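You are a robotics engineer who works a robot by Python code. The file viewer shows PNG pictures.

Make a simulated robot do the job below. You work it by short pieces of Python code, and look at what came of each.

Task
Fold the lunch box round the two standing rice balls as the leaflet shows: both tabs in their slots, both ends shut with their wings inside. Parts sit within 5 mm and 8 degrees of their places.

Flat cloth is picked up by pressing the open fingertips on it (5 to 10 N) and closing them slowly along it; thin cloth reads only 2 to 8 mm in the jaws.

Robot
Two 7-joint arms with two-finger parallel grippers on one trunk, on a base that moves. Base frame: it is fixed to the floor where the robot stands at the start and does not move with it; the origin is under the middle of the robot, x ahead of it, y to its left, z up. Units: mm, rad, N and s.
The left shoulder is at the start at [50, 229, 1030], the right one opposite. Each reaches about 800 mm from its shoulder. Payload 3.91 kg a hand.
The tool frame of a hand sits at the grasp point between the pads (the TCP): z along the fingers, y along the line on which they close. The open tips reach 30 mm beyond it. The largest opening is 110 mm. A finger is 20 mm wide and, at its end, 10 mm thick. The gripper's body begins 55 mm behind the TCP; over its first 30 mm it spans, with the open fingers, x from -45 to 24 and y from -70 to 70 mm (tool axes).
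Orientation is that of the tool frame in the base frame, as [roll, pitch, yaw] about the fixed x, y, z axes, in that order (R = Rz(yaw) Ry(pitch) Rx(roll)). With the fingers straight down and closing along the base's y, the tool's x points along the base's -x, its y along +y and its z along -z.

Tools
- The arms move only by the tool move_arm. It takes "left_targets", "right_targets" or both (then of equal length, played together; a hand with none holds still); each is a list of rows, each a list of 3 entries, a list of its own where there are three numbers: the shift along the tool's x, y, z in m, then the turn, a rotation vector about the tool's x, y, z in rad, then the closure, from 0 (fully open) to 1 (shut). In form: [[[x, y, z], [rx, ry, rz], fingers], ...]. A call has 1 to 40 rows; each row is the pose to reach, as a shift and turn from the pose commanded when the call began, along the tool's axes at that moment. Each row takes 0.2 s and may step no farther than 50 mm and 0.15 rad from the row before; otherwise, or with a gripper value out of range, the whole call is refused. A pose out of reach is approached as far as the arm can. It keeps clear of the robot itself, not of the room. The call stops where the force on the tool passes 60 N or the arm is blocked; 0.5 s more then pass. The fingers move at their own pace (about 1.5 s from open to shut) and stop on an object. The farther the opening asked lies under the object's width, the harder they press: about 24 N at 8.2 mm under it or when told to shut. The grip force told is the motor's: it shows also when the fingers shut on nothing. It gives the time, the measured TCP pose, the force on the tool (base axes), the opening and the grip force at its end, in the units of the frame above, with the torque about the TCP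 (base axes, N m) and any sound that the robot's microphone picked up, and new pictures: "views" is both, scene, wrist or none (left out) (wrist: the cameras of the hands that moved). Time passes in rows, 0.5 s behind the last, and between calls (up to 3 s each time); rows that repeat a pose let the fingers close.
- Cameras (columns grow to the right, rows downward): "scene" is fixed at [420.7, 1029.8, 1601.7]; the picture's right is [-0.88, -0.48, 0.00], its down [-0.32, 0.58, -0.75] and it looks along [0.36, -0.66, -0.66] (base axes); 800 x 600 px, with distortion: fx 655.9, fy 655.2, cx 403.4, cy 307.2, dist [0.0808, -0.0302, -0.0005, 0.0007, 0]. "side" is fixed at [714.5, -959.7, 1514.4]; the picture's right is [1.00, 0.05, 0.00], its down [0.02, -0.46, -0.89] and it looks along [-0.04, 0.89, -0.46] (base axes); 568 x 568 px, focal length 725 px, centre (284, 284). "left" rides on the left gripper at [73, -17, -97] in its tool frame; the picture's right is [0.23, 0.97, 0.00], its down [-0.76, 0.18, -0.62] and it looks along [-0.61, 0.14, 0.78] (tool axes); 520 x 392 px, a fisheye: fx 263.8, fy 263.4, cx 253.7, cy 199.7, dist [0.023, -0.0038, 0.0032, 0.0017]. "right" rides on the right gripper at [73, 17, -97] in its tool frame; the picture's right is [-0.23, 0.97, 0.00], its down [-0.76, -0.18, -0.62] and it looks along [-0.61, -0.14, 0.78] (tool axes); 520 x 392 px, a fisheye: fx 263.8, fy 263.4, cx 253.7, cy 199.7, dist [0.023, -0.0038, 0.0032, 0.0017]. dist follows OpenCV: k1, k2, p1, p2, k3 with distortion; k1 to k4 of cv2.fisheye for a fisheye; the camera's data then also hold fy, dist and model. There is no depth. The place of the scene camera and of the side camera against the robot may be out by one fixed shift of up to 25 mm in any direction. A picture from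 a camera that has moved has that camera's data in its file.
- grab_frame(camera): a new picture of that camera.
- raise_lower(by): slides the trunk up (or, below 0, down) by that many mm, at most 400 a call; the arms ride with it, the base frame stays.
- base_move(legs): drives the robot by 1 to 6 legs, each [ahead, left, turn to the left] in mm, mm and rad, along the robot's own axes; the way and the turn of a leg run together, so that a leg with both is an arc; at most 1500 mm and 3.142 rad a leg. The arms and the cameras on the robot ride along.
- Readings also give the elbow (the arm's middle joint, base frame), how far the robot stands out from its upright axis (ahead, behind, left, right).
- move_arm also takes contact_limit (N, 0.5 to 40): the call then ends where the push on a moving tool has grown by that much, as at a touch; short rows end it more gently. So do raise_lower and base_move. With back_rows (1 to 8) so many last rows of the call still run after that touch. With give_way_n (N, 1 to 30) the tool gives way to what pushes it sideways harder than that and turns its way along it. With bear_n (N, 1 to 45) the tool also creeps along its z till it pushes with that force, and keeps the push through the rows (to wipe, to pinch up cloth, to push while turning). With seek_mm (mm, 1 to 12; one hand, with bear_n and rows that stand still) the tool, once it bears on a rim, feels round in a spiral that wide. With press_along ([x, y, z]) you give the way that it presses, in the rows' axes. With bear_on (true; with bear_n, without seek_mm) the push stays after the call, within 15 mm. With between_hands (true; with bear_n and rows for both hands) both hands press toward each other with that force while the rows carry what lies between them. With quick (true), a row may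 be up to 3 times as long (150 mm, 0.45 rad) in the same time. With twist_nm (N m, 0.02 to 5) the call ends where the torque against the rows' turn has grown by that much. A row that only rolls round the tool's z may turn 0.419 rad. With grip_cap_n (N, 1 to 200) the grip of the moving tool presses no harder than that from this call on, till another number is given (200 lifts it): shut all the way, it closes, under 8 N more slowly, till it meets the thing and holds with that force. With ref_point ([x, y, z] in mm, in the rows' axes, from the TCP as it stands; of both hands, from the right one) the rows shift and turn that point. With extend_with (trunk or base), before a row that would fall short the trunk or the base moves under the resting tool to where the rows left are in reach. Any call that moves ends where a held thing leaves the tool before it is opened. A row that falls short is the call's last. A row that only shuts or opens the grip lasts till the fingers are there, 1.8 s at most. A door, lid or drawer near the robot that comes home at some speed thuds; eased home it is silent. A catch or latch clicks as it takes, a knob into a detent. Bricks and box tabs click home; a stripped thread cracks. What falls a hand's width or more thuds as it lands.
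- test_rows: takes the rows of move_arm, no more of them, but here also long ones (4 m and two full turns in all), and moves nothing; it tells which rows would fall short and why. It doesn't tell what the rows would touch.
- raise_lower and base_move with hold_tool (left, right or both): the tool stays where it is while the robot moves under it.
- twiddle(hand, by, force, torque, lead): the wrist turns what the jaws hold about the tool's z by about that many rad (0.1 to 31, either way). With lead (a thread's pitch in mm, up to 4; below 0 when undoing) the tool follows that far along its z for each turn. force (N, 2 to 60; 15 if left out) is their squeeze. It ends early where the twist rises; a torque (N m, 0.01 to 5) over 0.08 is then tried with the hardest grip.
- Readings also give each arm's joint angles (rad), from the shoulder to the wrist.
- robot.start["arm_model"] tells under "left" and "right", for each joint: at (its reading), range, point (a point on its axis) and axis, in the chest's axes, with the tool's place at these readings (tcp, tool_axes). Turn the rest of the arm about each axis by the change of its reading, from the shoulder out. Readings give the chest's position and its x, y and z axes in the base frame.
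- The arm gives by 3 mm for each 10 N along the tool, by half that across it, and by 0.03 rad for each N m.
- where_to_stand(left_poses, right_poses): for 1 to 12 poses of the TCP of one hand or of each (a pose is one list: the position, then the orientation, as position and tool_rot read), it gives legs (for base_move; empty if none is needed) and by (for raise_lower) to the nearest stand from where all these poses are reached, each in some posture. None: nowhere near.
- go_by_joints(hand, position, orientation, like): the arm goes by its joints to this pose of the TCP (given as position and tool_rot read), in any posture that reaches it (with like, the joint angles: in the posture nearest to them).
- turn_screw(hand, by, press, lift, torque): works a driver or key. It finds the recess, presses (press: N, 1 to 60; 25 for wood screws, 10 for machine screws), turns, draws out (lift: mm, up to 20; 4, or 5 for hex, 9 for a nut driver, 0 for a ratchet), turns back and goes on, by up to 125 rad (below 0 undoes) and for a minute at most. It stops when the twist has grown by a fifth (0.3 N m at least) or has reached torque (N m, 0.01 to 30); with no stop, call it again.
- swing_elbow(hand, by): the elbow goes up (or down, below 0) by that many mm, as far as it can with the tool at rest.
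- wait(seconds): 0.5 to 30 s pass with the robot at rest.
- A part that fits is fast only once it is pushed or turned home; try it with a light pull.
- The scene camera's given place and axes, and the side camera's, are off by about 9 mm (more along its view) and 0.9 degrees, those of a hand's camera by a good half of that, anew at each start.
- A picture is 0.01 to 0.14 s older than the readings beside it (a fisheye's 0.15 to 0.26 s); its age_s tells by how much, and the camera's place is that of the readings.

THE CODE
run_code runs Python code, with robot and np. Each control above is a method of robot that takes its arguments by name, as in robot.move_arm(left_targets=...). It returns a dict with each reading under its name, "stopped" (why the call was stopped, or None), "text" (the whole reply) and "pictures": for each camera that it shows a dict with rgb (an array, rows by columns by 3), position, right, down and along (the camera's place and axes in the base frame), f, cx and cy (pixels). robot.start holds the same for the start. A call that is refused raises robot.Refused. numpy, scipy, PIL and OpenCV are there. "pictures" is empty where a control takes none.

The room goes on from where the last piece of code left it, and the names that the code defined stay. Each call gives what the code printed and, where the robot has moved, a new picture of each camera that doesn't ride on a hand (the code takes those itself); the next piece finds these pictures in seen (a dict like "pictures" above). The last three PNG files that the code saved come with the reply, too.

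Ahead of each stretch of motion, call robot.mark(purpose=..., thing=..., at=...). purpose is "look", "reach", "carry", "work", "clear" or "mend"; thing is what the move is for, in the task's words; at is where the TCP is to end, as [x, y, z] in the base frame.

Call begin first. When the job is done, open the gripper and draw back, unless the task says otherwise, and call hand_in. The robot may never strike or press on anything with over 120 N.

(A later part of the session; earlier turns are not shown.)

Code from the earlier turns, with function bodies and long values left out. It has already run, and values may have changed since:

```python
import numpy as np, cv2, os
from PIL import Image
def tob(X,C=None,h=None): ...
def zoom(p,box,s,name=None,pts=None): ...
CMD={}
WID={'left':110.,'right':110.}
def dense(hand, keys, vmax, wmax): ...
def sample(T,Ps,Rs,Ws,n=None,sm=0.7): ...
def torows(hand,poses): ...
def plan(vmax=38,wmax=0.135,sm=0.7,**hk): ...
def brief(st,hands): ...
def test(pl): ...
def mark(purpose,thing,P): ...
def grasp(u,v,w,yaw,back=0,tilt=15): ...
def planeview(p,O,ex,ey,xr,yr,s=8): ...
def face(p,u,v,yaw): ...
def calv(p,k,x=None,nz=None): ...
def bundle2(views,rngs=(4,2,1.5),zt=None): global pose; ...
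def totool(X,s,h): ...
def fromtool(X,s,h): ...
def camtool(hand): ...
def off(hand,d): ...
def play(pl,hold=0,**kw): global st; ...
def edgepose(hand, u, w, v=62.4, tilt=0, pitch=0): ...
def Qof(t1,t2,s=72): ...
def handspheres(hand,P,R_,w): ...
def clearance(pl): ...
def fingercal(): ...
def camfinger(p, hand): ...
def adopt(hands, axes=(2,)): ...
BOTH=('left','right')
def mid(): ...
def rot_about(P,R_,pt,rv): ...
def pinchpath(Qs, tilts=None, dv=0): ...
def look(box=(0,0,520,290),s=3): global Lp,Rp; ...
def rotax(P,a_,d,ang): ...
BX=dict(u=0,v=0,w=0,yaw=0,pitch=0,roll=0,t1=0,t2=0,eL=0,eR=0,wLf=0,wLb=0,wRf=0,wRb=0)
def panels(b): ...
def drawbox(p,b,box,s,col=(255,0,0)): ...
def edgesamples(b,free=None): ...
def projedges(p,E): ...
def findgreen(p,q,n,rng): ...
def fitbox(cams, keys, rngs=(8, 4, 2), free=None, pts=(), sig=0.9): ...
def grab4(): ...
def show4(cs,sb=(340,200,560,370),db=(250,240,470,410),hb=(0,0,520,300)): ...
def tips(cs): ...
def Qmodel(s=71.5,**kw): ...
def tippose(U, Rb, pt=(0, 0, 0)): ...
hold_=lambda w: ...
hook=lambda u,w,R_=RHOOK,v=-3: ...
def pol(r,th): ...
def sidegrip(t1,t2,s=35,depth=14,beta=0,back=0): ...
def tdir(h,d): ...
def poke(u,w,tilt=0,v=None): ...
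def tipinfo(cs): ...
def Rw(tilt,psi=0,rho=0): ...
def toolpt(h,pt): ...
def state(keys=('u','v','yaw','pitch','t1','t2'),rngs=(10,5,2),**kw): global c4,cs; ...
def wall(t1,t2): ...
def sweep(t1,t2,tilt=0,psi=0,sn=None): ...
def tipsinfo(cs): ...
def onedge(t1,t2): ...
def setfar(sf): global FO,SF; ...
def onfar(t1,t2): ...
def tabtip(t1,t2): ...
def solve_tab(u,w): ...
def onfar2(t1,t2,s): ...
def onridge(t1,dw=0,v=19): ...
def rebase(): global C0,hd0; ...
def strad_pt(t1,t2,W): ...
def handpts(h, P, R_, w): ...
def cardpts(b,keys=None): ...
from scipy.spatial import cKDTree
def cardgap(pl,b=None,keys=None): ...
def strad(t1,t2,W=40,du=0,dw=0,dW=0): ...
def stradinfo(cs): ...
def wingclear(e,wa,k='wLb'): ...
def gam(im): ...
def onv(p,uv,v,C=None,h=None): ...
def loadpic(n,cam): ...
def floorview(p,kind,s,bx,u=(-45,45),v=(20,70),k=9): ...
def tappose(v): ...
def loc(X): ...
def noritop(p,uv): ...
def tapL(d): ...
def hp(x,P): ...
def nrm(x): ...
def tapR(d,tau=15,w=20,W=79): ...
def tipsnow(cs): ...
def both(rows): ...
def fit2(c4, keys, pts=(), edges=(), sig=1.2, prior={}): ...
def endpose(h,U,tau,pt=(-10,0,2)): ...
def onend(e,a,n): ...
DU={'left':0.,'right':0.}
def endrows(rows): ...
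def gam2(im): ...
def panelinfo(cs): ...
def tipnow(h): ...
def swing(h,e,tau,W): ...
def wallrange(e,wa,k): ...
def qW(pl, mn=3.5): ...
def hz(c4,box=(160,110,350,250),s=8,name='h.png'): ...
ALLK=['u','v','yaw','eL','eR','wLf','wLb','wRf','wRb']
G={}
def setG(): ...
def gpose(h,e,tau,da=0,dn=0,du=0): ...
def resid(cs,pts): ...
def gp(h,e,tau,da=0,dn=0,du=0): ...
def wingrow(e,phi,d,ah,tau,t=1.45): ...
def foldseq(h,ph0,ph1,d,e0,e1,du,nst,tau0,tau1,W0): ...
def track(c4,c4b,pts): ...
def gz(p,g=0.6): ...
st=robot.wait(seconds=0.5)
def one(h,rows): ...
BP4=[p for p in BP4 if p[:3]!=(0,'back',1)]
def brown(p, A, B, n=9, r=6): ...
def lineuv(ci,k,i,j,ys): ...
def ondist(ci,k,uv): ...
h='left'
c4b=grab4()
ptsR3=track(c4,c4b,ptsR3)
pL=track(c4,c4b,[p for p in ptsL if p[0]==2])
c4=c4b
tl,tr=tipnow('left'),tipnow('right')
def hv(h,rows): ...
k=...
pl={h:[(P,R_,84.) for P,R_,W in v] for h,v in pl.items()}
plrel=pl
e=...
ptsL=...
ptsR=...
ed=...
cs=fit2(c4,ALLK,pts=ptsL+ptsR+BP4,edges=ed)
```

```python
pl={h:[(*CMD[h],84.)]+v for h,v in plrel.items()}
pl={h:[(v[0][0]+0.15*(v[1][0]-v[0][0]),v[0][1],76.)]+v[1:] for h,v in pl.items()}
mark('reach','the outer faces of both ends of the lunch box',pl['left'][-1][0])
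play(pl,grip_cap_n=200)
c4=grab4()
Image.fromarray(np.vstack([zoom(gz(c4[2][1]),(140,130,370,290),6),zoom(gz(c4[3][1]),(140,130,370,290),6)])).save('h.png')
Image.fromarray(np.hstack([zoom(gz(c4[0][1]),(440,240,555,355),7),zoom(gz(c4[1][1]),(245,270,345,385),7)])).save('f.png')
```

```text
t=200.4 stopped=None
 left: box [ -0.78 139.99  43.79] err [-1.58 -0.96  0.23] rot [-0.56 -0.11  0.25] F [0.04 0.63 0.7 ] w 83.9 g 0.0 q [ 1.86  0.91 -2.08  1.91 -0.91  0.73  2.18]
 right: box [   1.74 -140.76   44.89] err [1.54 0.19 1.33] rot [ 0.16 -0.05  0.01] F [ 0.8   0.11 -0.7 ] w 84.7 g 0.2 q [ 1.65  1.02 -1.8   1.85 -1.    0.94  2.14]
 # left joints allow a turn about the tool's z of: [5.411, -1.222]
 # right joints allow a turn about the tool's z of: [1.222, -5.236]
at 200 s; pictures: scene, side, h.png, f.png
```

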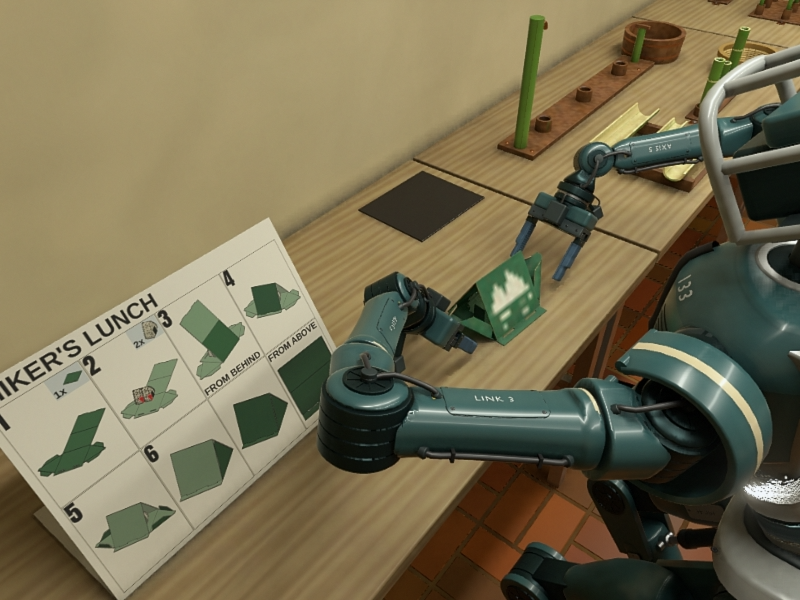

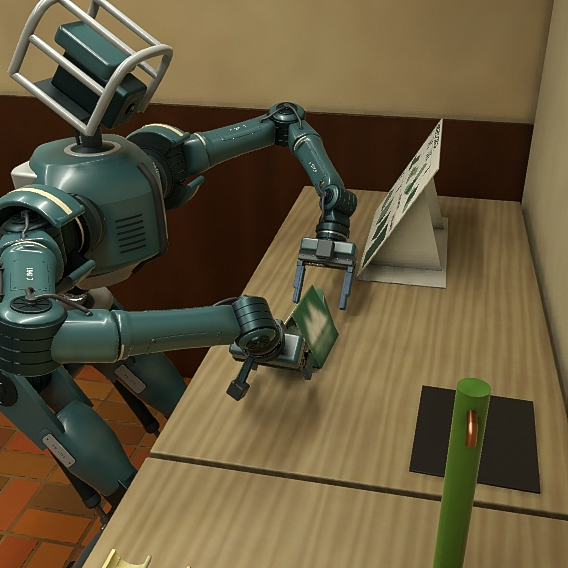

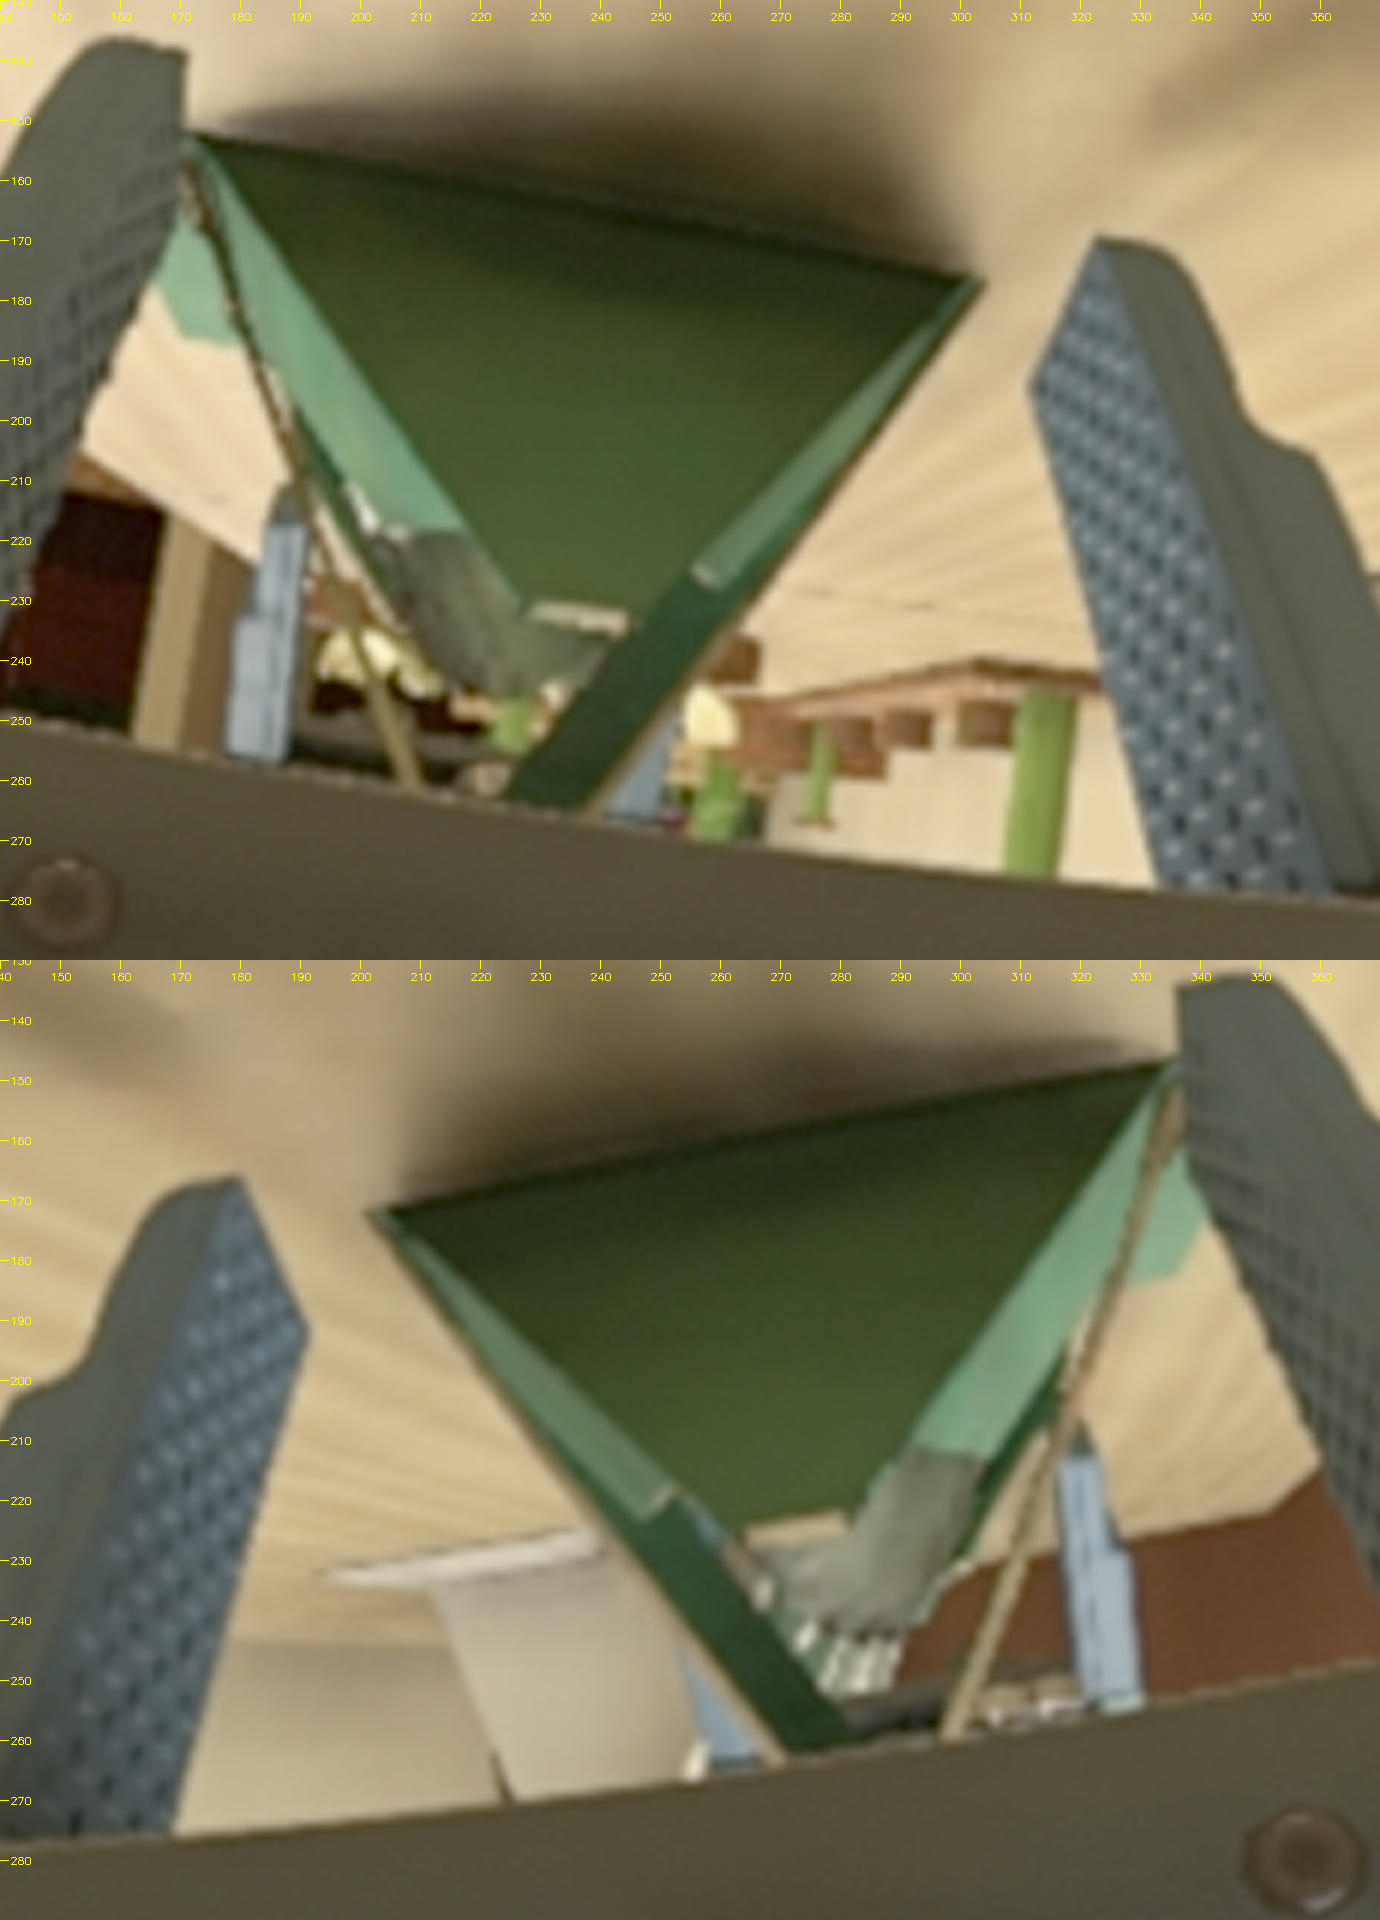

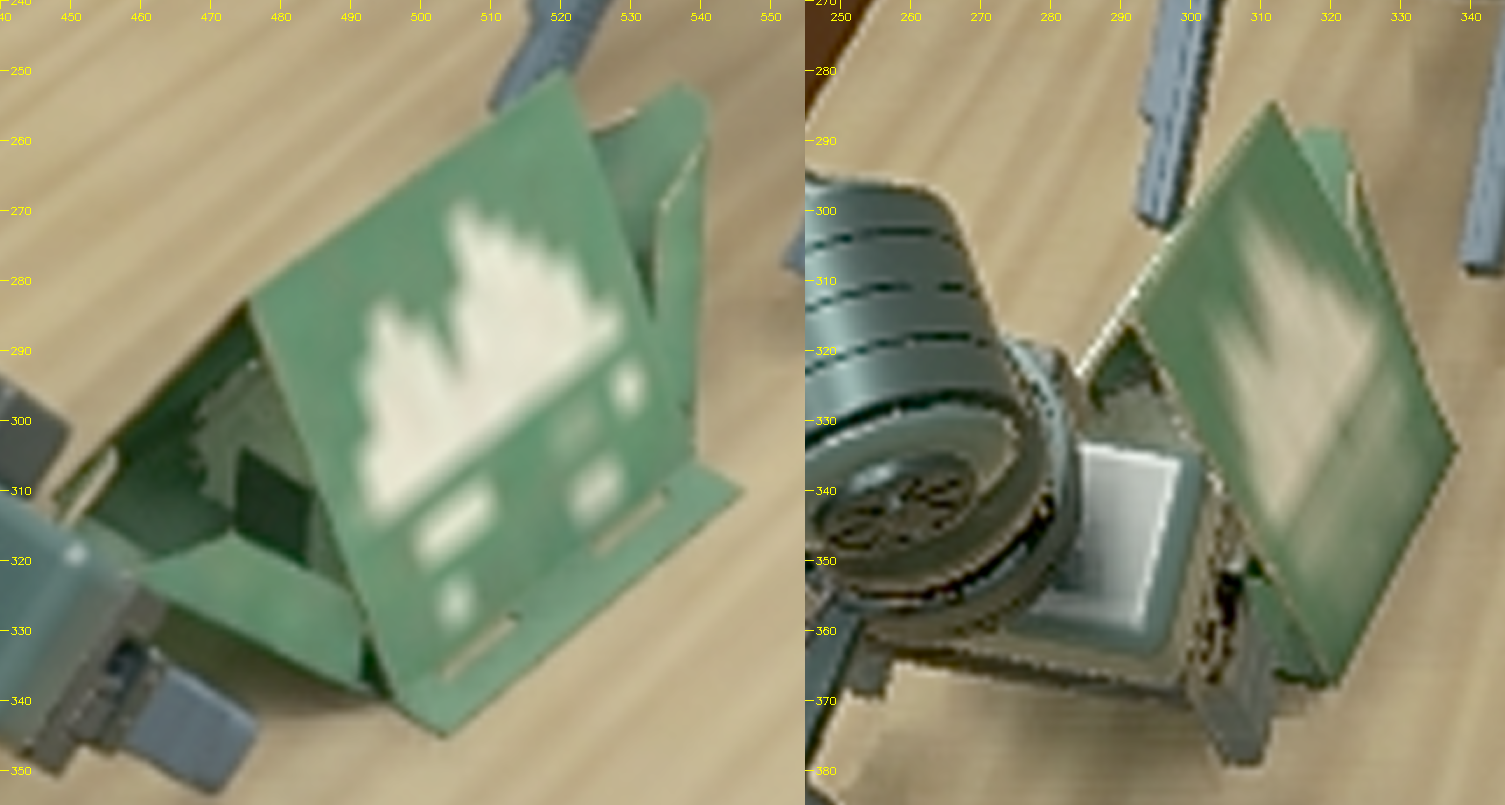

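```python
rebase()
k=endrows([(43,54,-13,40,46),(43,47,-10,40,8)])
pl=qW(plan(9,**k)); print([round(float(x[2]),1) for x in pl['left']]); cardgap(pl)
c0=dict(CMD); w0=dict(WID)
for h in BOTH: CMD[h]=pl[h][-1][:2]; WID[h]=8
arc=plan(5,**endrows([(e,a,-1.2,40,8) for e,a in((38,44),(46,42),(55,42),(65,42),(75,42),(85,42),(95,42))]))
CMD.update(c0); WID.update(w0)
full={h:pl[h][:-1]+arc[h] for h in BOTH}
print(len(full['left'])); test(full); clearance(full)
mark('work','both ends of the lunch box',full['left'][-1][0])
play(full,hold=1)
c4=grab4()
Image.fromarray(np.vstack([zoom(gz(c4[2][1]),(140,110,370,290),5.5),zoom(gz(c4[3][1]),(140,110,370,290),5.5)])).save('h.png')
Image.fromarray(np.hstack([zoom(gz(c4[0][1]),(440,240,555,355),7),zoom(gz(c4[1][1]),(245,270,345,385),7)])).save('f.png')
```

```text
C0 [693.53 171.05 802.41] hd -15.250257653856243
[84.0, 70.5, 56.5, 42.5, 28.5, 14.5, 8.0, 8.0]
left card gap [25. 21. 17. 15. 13. 11. 10. 10.]
right card gap [24. 20. 16. 13. 10.  8.  7.  7.]
20
20 rows: every row is in reach
hand-hand 124.0 19 leaflet 67.0 0 table 42.0 q {'left': array([ 1.89,  0.77, -2.07,  1.89, -0.91,  0.68,  2.32]), 'right': array([ 1.68,  0.88, -1.81,  1.87, -1.04,  0.87,  2.3 ])}
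t=204.6 stopped=None
 left: box [-1.02 86.53 58.19] err [-1.82 -0.35  0.94] rot [-0.19  0.18  0.16] F [-0.25  0.14  0.  ] w 8.6 g 0.1 q [ 1.89  0.76 -2.07  1.9  -0.92  0.67  2.33]
 right: box [  0.31 -86.41  56.19] err [ 0.11  0.47 -1.06] rot [-0.05 -0.11  0.05] F [ 0.06 -0.61 -0.6 ] w 7.8 g 0.1 q [ 1.68  0.89 -1.8   1.87 -1.04  0.88  2.31]
 # left joints allow a turn about the tool's z of: [5.585, -1.222]
 # right joints allow a turn about the tool's z of: [1.222, -5.411]
at 205 s; pictures: scene, side, h.png, f.png
```

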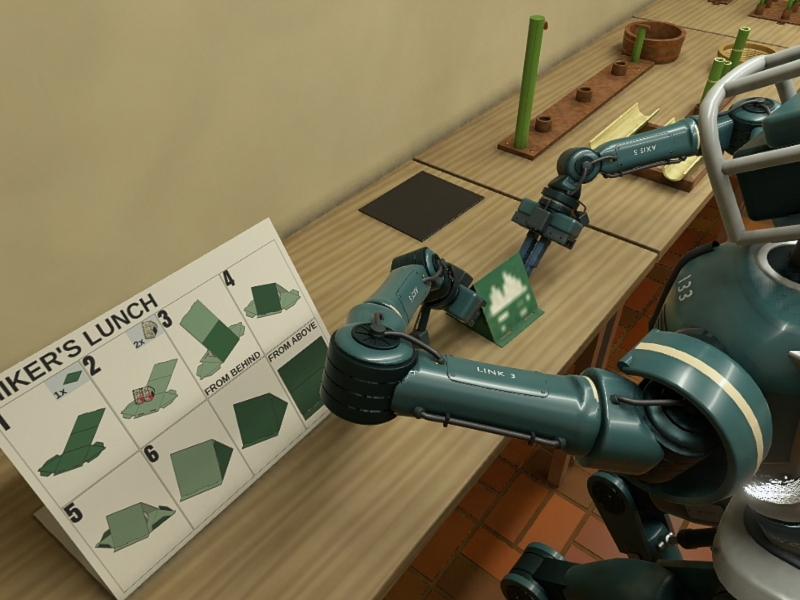

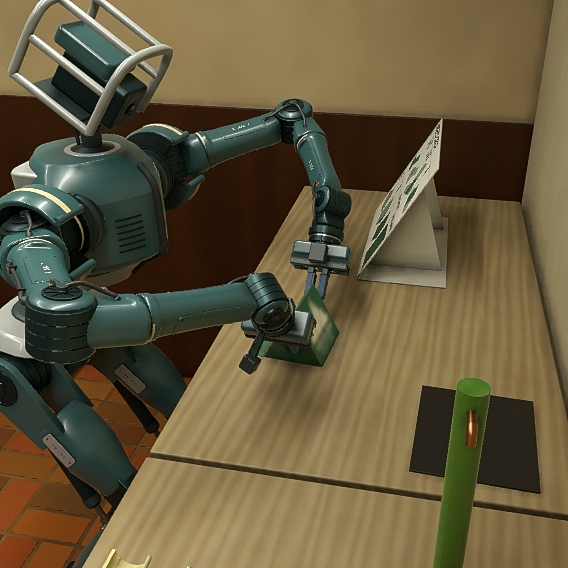

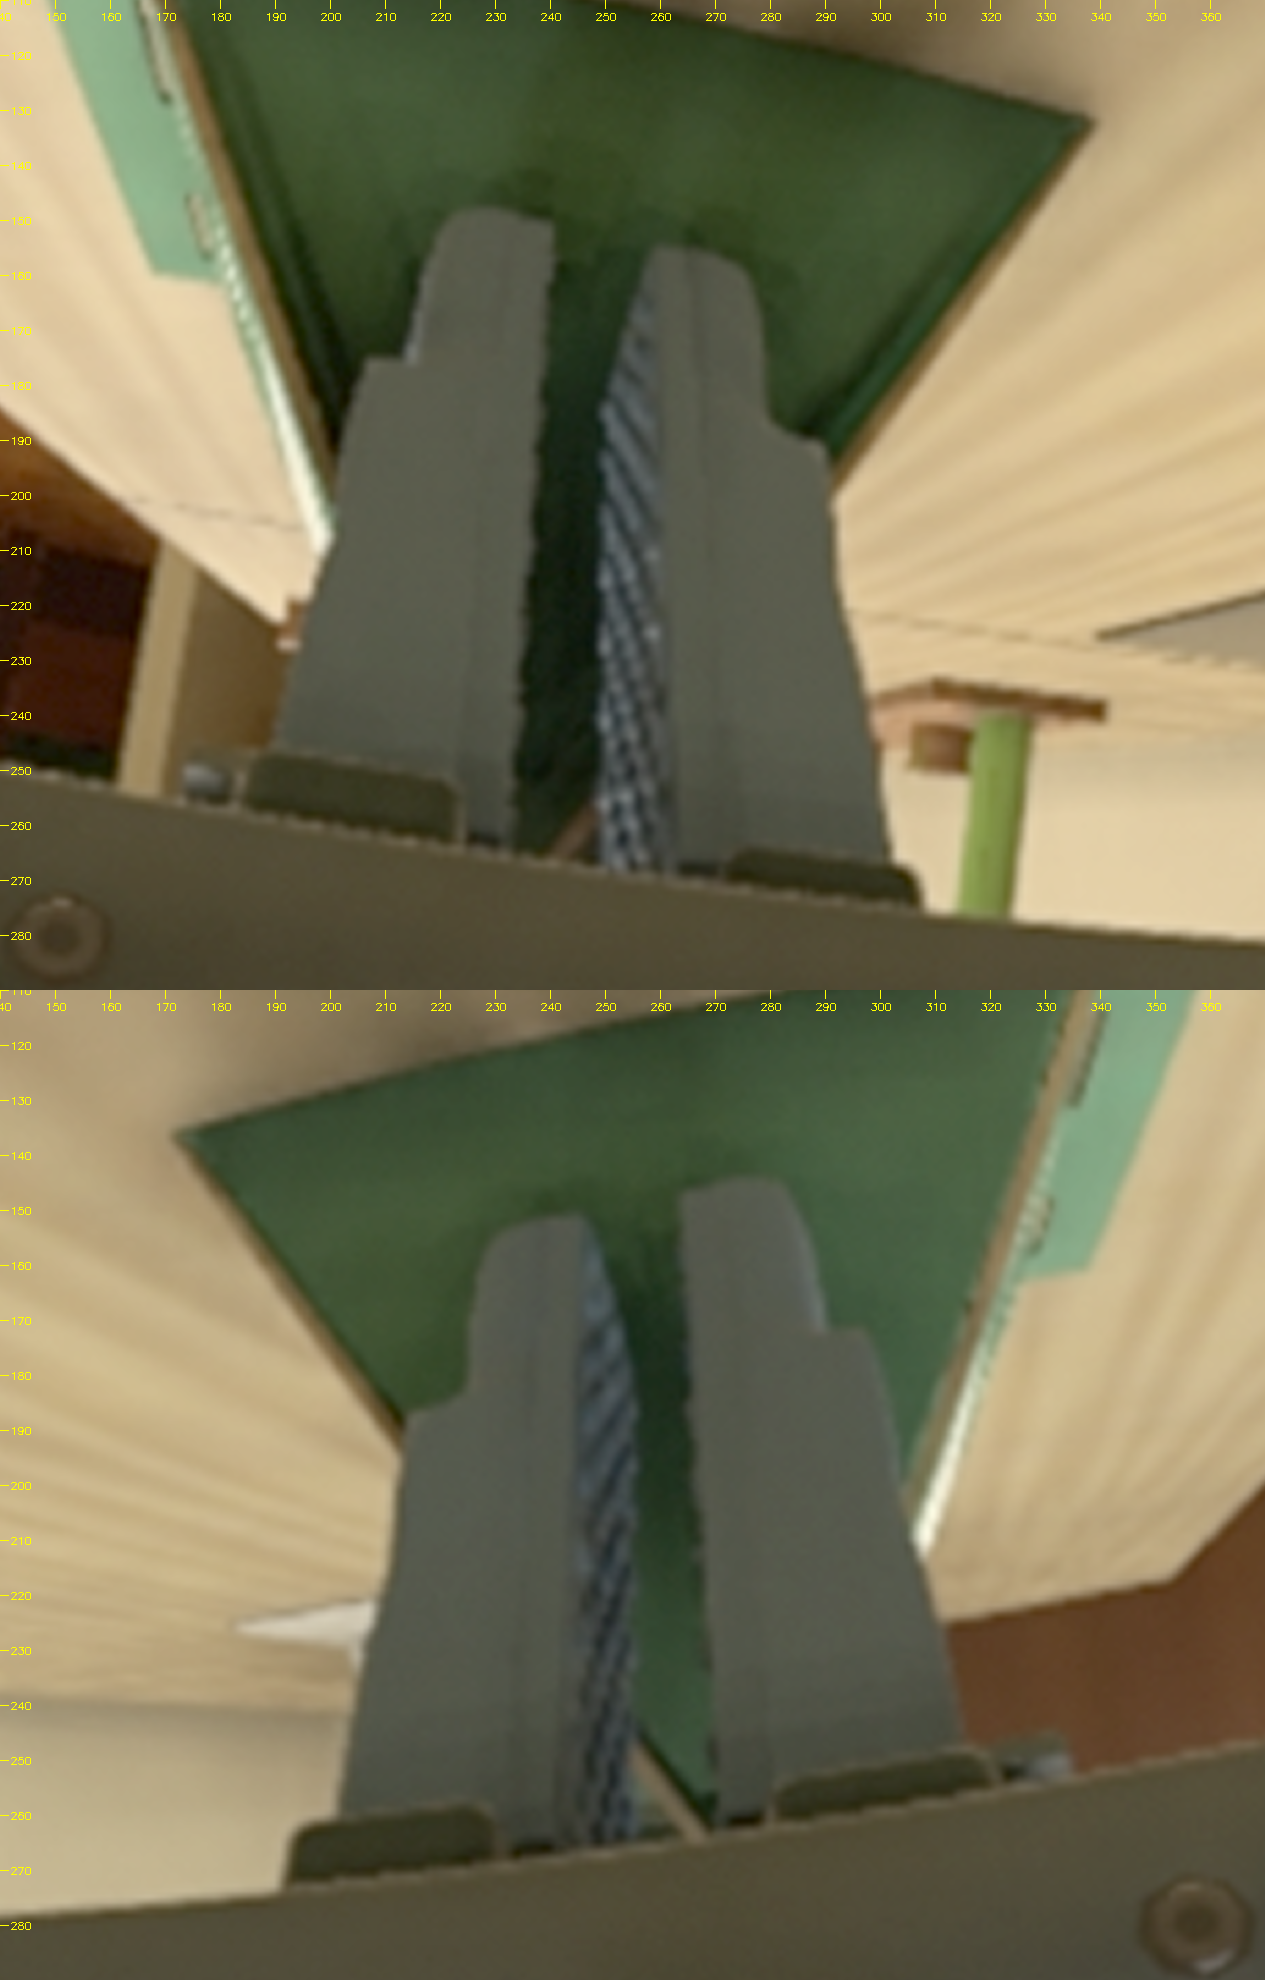

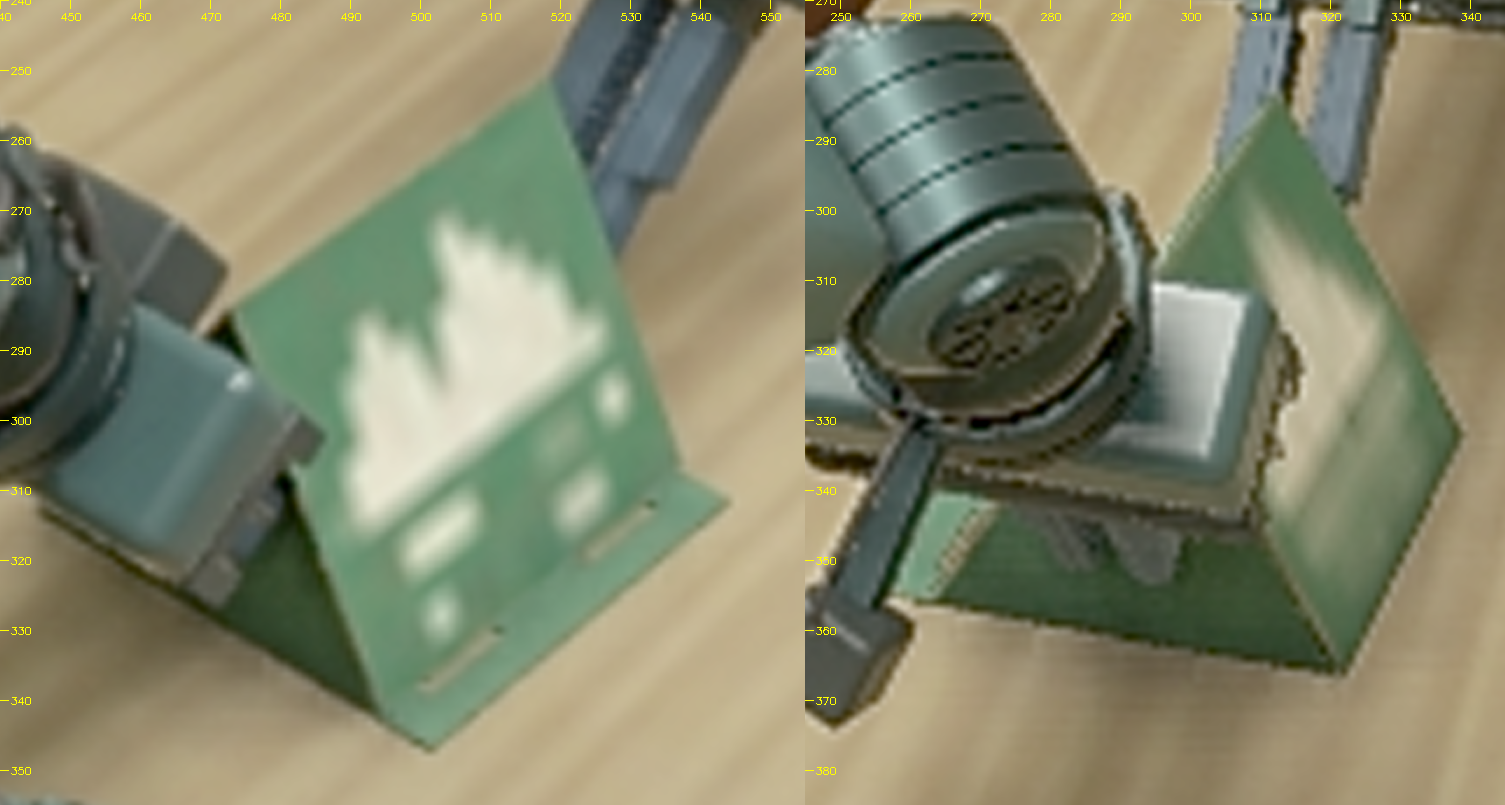

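```python
Image.fromarray(np.vstack([zoom(gz(c4[2][1]),(130,70,360,200),6),zoom(gz(c4[3][1]),(150,70,380,200),6)])).save('h.png')
BP=[(0,'base',3,(544.2,311.8)),(0,'base',0,(501.4,347.2)),(0,'back',2,(518.5,251.3)),(0,'back',1,(473,284.3)),(1,'back',1,(312.3,283)),(1,'base',1,(339,332)),(1,'base',2,(322,366.4)),(2,'base',3,(167.5,159.5)),(2,'base',1,(339,132)),(3,'base',2,(171.3,136)),(3,'base',0,(337.8,160.7))]
cs=fit2(c4,['u','v','yaw'],pts=BP); resid(cs,BP)
BX.update(eL=95,eR=95); panelinfo(cs)
print([l for l in st['text'].split('\n') if 'sound' in l.lower()])
```

```text
rms 0.31 {'u': (0.8, 0.4), 'v': (4.5, 0.6), 'yaw': (0.0, 0.2)} [-0.24  1.28  2.81  1.09  0.59  0.9 ]
[(0, 'base', 3, [0.3, -0.3]), (0, 'base', 0, [-0.1, 0.2]), (0, 'back', 2, [-0.0, 0.6]), (0, 'back', 1, [-0.4, 0.7]), (1, 'back', 1, [-0.0, 0.3]), (1, 'base', 1, [0.2, 0.4]), (1, 'base', 2, [0.0, 0.4]), (2, 'base', 3, [0.2, -0.1]), (2, 'base', 1, [-0.2, 0.2]), (3, 'base', 2, [0.1, 0.3]), (3, 'base', 0, [-0.0, -0.3])]
left cam [-0.03 54.   43.46] a 43.3 n 4.6
left read [-1.73 55.16 43.55] a 43.3 n 3.5
left cmd [ 0.02 55.45 42.69] a 42.4 n 3.3
right cam [  0.48 -62.9   42.18] a 41.2 n -4.1
right read [ -0.55 -63.91  41.68] a 40.6 n -5.1
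right cmd [ -0.65 -64.42  42.69] a 41.6 n -5.7
[]
at 205 s; pictures: h.png
```

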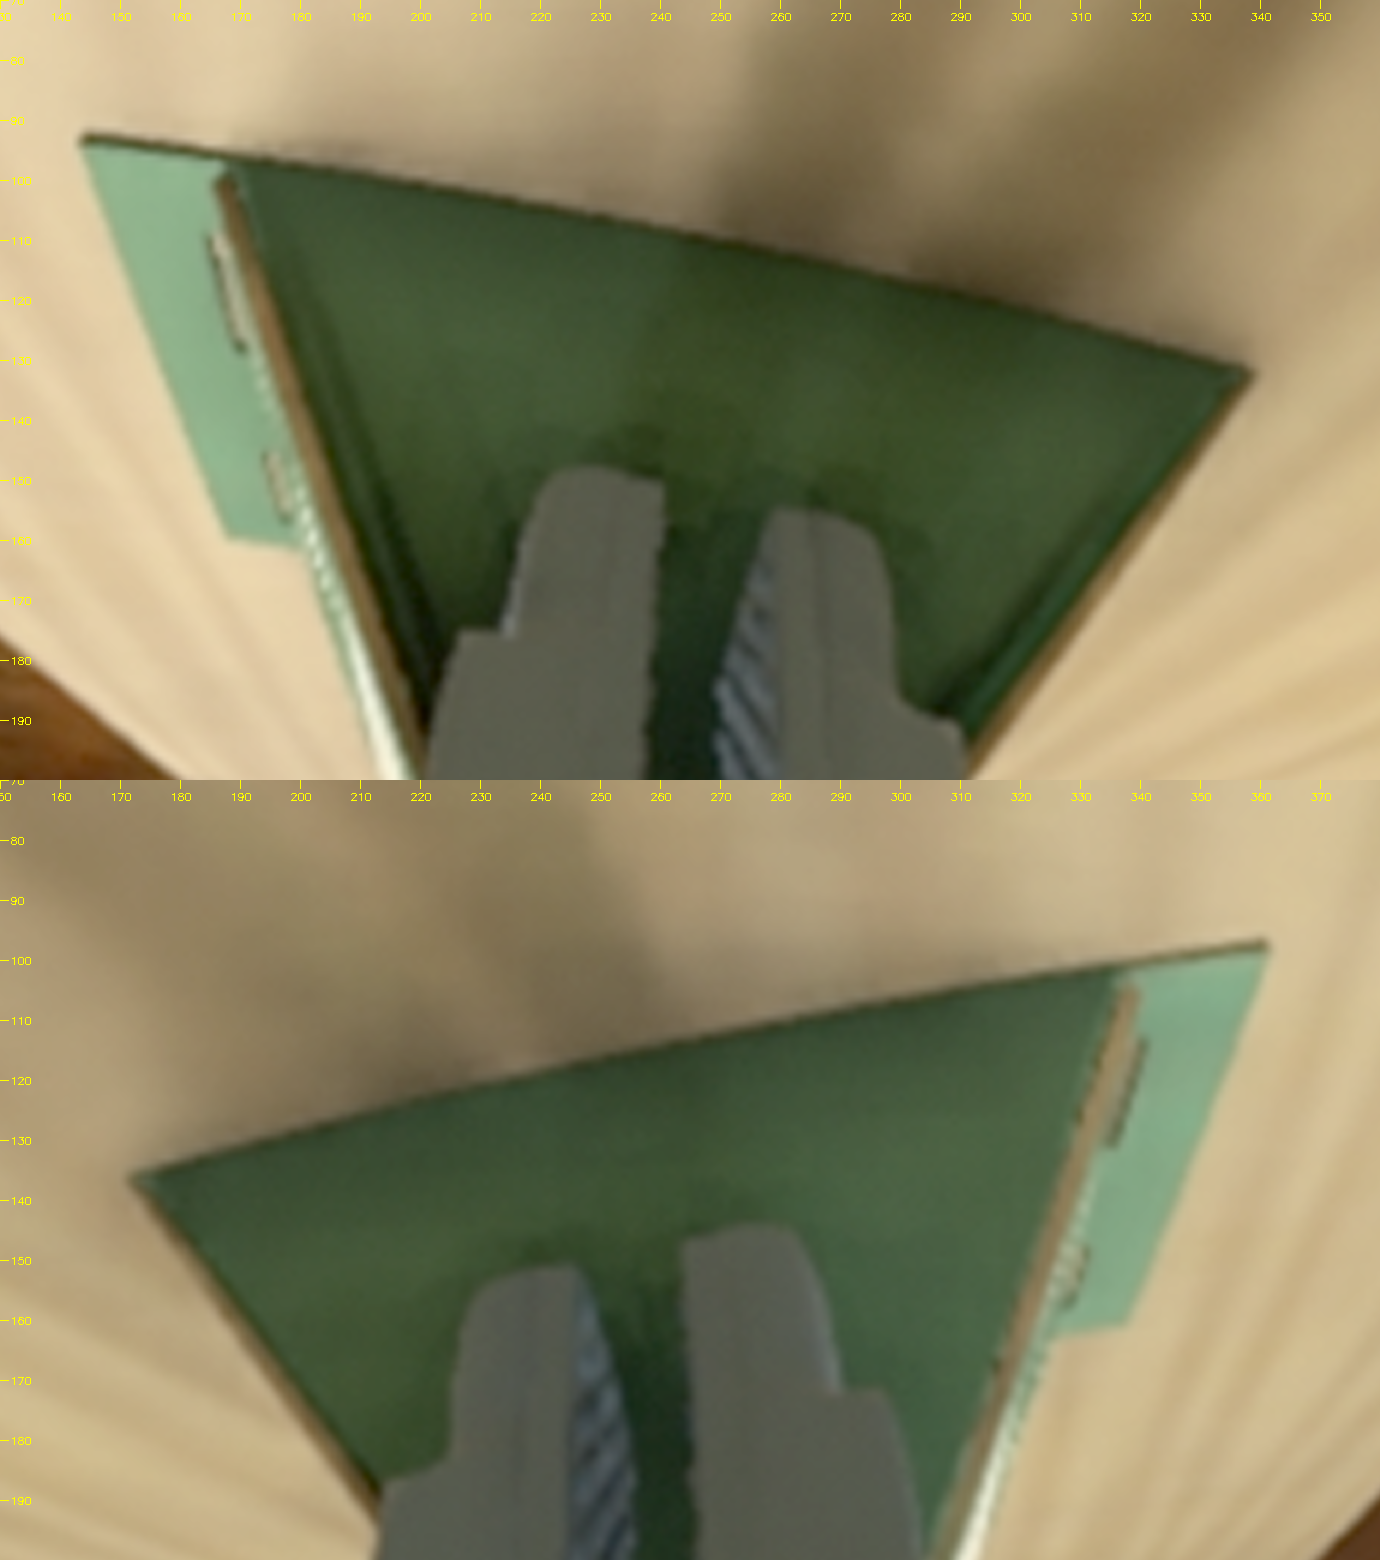

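```python
rebase()
h='right'; t=tipnow(h); print(t,tipnow('left'))
pl={h:[(*endpose(h,(0.0,t[1]-d,t[2]),40),8) for d in (0.6,1.5,2.4,3.0)]}
mark('work','the right end of the lunch box',pl[h][-1][0])
play(pl,hold=2)
c4b=grab4()
def track2(c4,c4b,pts,win=13):
    out=[]
    for ci,k,j,uv in pts:
        x,y=int(uv[0]),int(uv[1]); g=[cv2.cvtColor(c[ci][1]['rgb'],cv2.COLOR_RGB2GRAY).astype(float) for c in(c4,c4b)]; sl=np.s_[max(0,y-25):y+25,max(0,x-25):x+25]; g[1]*=g[0][sl].mean()/g[1][sl].mean()
        Q,ok,er=cv2.calcOpticalFlowPyrLK(g[0].clip(0,255).astype(np.uint8),g[1].clip(0,255).astype(np.uint8),np.array([[uv]],np.float32),None,winSize=(win,win),maxLevel=2); out.append((ci,k,j,tuple(float(a) for a in Q[0,0])))
    print([np.round(np.array(a[3])-b[3],1).tolist() for a,b in zip(out,pts)]); return out
BP+=[(2,'base',0,(143.3,92.7)),(3,'base',3,(361.3,97))]
BP=track2(c4,c4b,BP); c4=c4b
cs=fit2(c4,['u','v','yaw'],pts=BP); panelinfo(cs)
Image.fromarray(np.vstack([zoom(gz(c4[2][1]),(140,110,370,290),5.5),zoom(gz(c4[3][1]),(140,110,370,290),5.5)])).save('h.png')
```

```text
C0 [695.49 175.16 802.41] hd -15.217126090404667
[-0.65 64.42 42.69] [ 0.02 55.45 42.69]
t=205.9 stopped=None
 right: box [  0.15 -88.52  57.09] err [ 0.15 -0.16 -0.16] rot [-0.03 -0.11  0.07] F [ 1.42 -0.65  0.2 ] w 7.8 g 0.1 q [ 1.68  0.88 -1.8   1.87 -1.04  0.87  2.31]
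 # left_mean force: [-0.02, 0.63, -0.61]
 # right_mean force: [-0.05, -1.13, 0.08]
 # right joints allow a turn about the tool's z of: [1.222, -5.411]
[[-0.5, 0.4], [-0.7, 0.7], [-0.9, 0.3], [-0.4, 0.4], [0.1, -0.5], [0.3, -0.5], [0.5, -0.6], [-0.0, 0.0], [1.4, -0.1], [1.1, -0.4], [0.4, -0.2], [-0.5, -0.9], [1.1, -0.4]]
rms 0.32 {'u': (-0.0, 0.4), 'v': (2.1, 0.6), 'yaw': (0.1, 0.2)} [-0.41  1.07  2.27  1.04  1.01  0.05]
left cam [-0.3  52.61 43.02] a 43.0 n 6.1
left read [-1.7  53.21 43.25] a 43.1 n 5.4
left cmd [ 0.08 53.31 42.69] a 42.6 n 5.4
right cam [  1.13 -62.99  42.5 ] a 41.5 n -4.2
right read [  0.08 -63.69  42.58] a 41.6 n -4.9
right cmd [ -0.07 -63.56  42.69] a 41.7 n -4.8
at 206 s; pictures: scene, side, h.png
```

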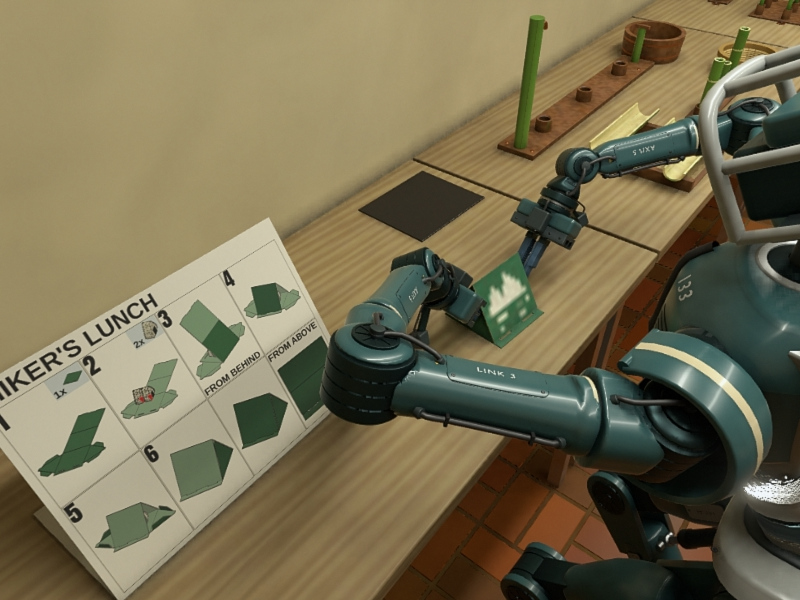

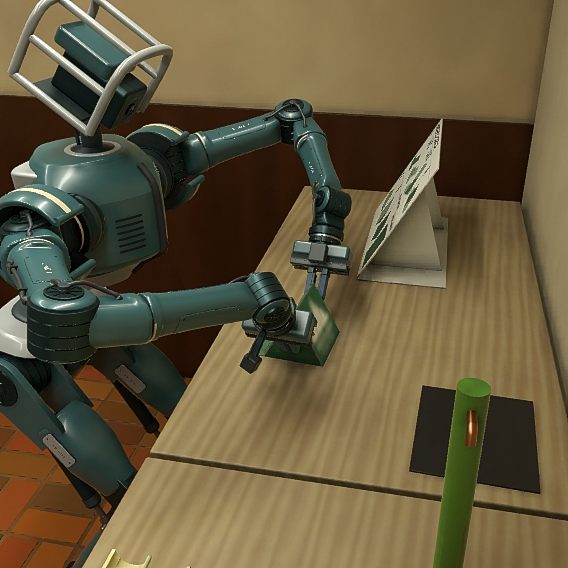

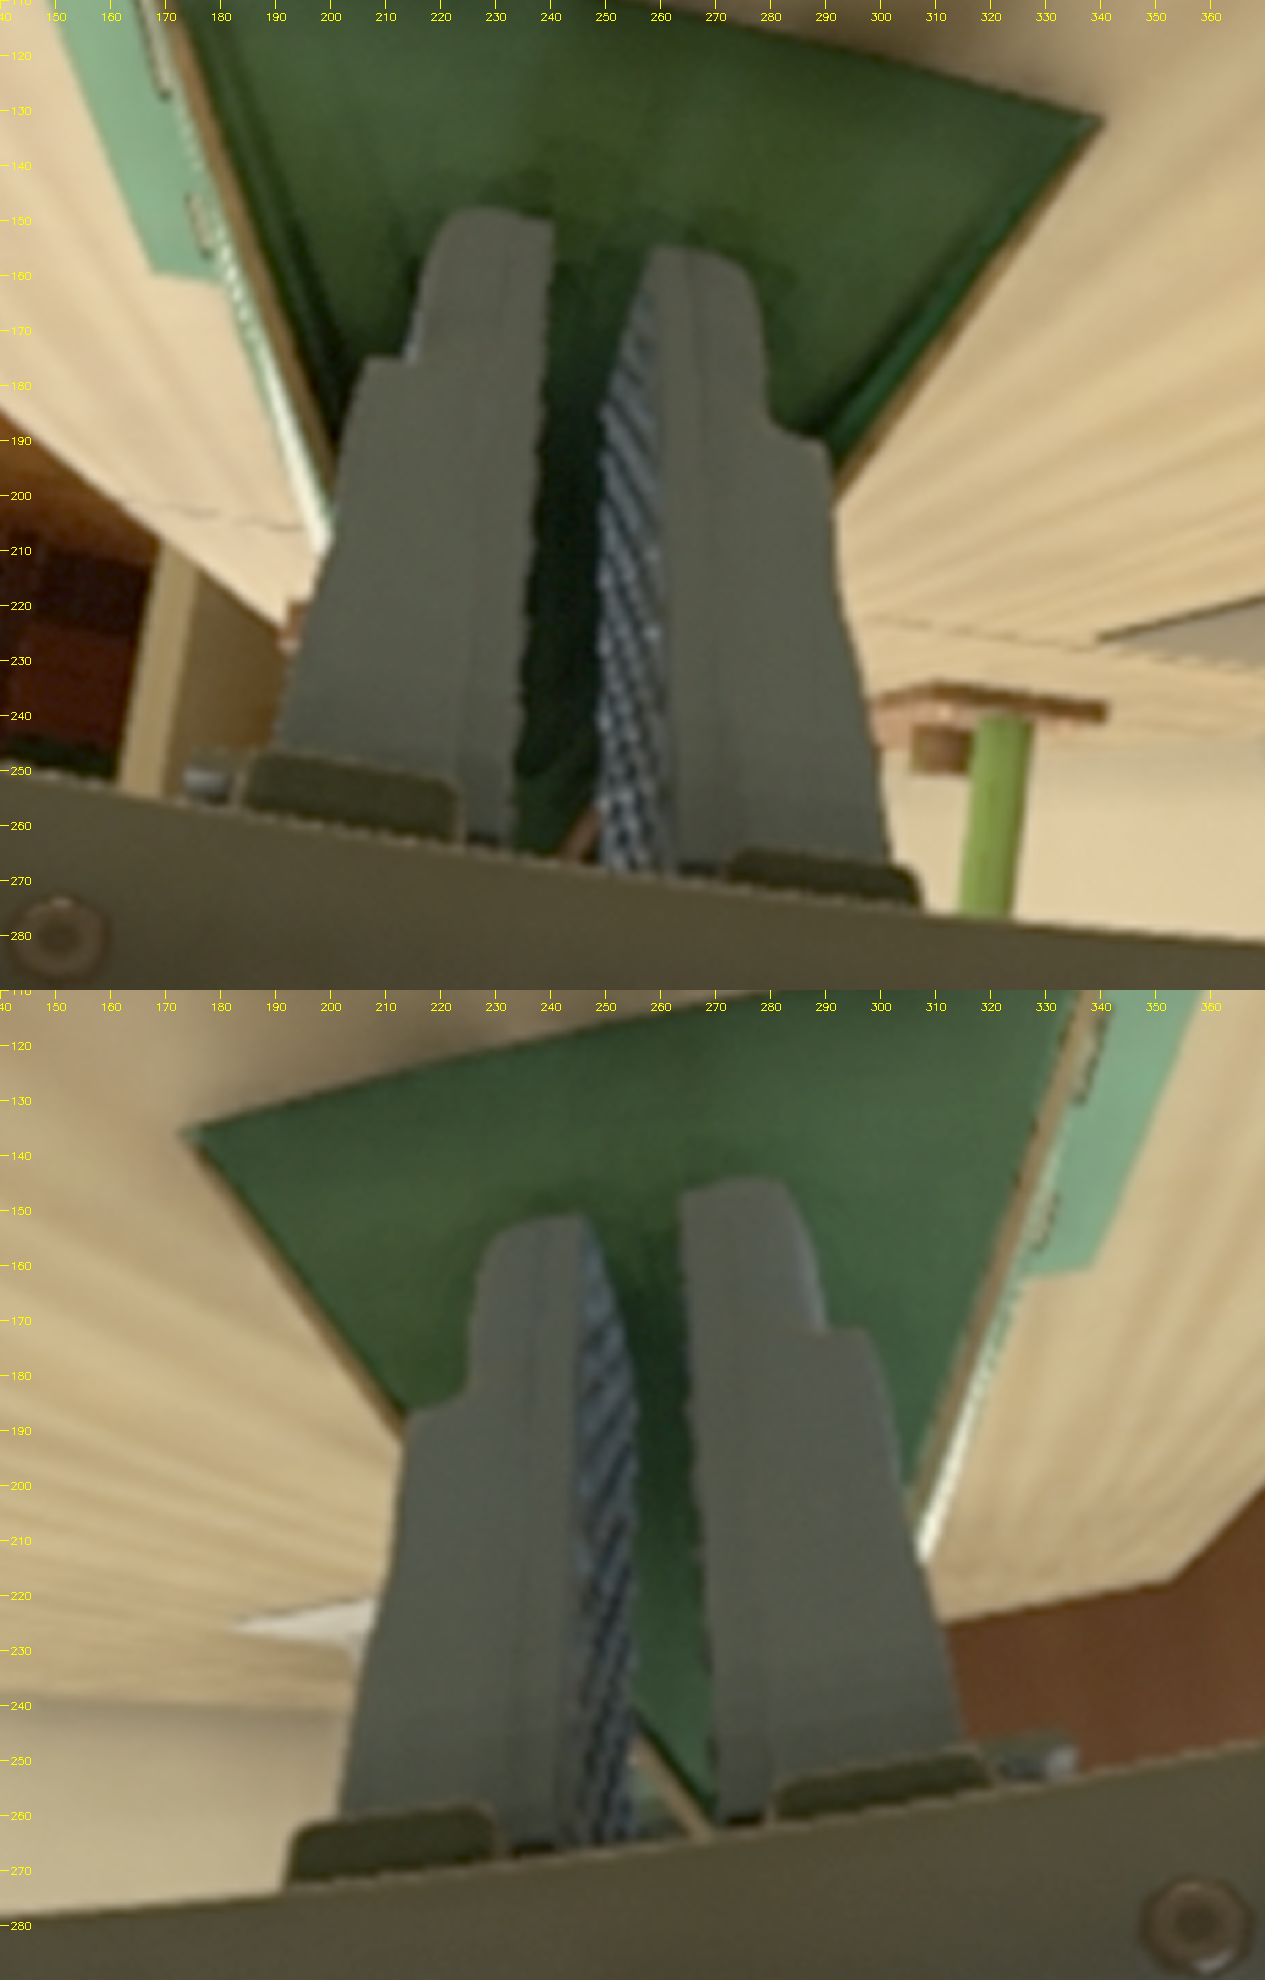

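```python
rebase()
tl,tr=tipnow('left'),tipnow('right'); print(tl,tr)
h='left'
pl={h:[(*endpose(h,(0.0,tl[1]-d*0.95,tl[2]-d*0.3),40),8) for d in (0.7,1.8,2.9,3.6)]}
mark('work','the left end of the lunch box',pl[h][-1][0])
play(pl,hold=2)
c4b=grab4(); BP=track2(c4,c4b,BP); c4=c4b
cs=fit2(c4,['u','v','yaw'],pts=BP); panelinfo(cs)
```

```text
C0 [696.05 177.22 802.41] hd -15.152970877849869
[ 0.08 53.31 42.69] [-0.07 63.56 42.69]
t=207.2 stopped=None
 left: box [-2.03 75.78 56.19] err [-2.03 -1.05  0.02] rot [-0.16  0.18  0.19] F [ 0.73  1.13 -0.2 ] w 8.6 g 0.0 q [ 1.89  0.75 -2.07  1.9  -0.93  0.66  2.34]
 # left_mean force: [0.59, 0.35, 0.78]
 # right_mean force: [-0.68, -0.57, 0.34]
 # left joints allow a turn about the tool's z of: [5.585, -1.222]
[[0.1, -0.0], [-0.0, 0.0], [-0.1, -0.0], [0.8, -0.4], [-0.2, 0.1], [0.0, -0.0], [0.0, -0.1], [-1.0, -0.3], [2.6, -1.1], [-0.4, -0.2], [0.2, -0.1], [-2.1, -1.9], [-0.1, -0.2]]
rms 0.41 {'u': (-0.0, 0.4), 'v': (-0.0, 0.6), 'yaw': (0.1, 0.2)} [-0.22  1.45  1.82  1.19  0.98  0.17]
left cam [-0.21 48.73 41.86] a 42.1 n 10.0
left read [-1.88 48.93 41.55] a 41.8 n 9.9
left cmd [ 0.1  49.93 41.61] a 41.8 n 8.9
right cam [  0.96 -62.72  42.5 ] a 41.6 n -4.0
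right read [ -0.01 -63.46  42.58] a 41.6 n -4.7
right cmd [ -0.11 -63.52  42.69] a 41.7 n -4.8
at 207 s; pictures: scene, side
```

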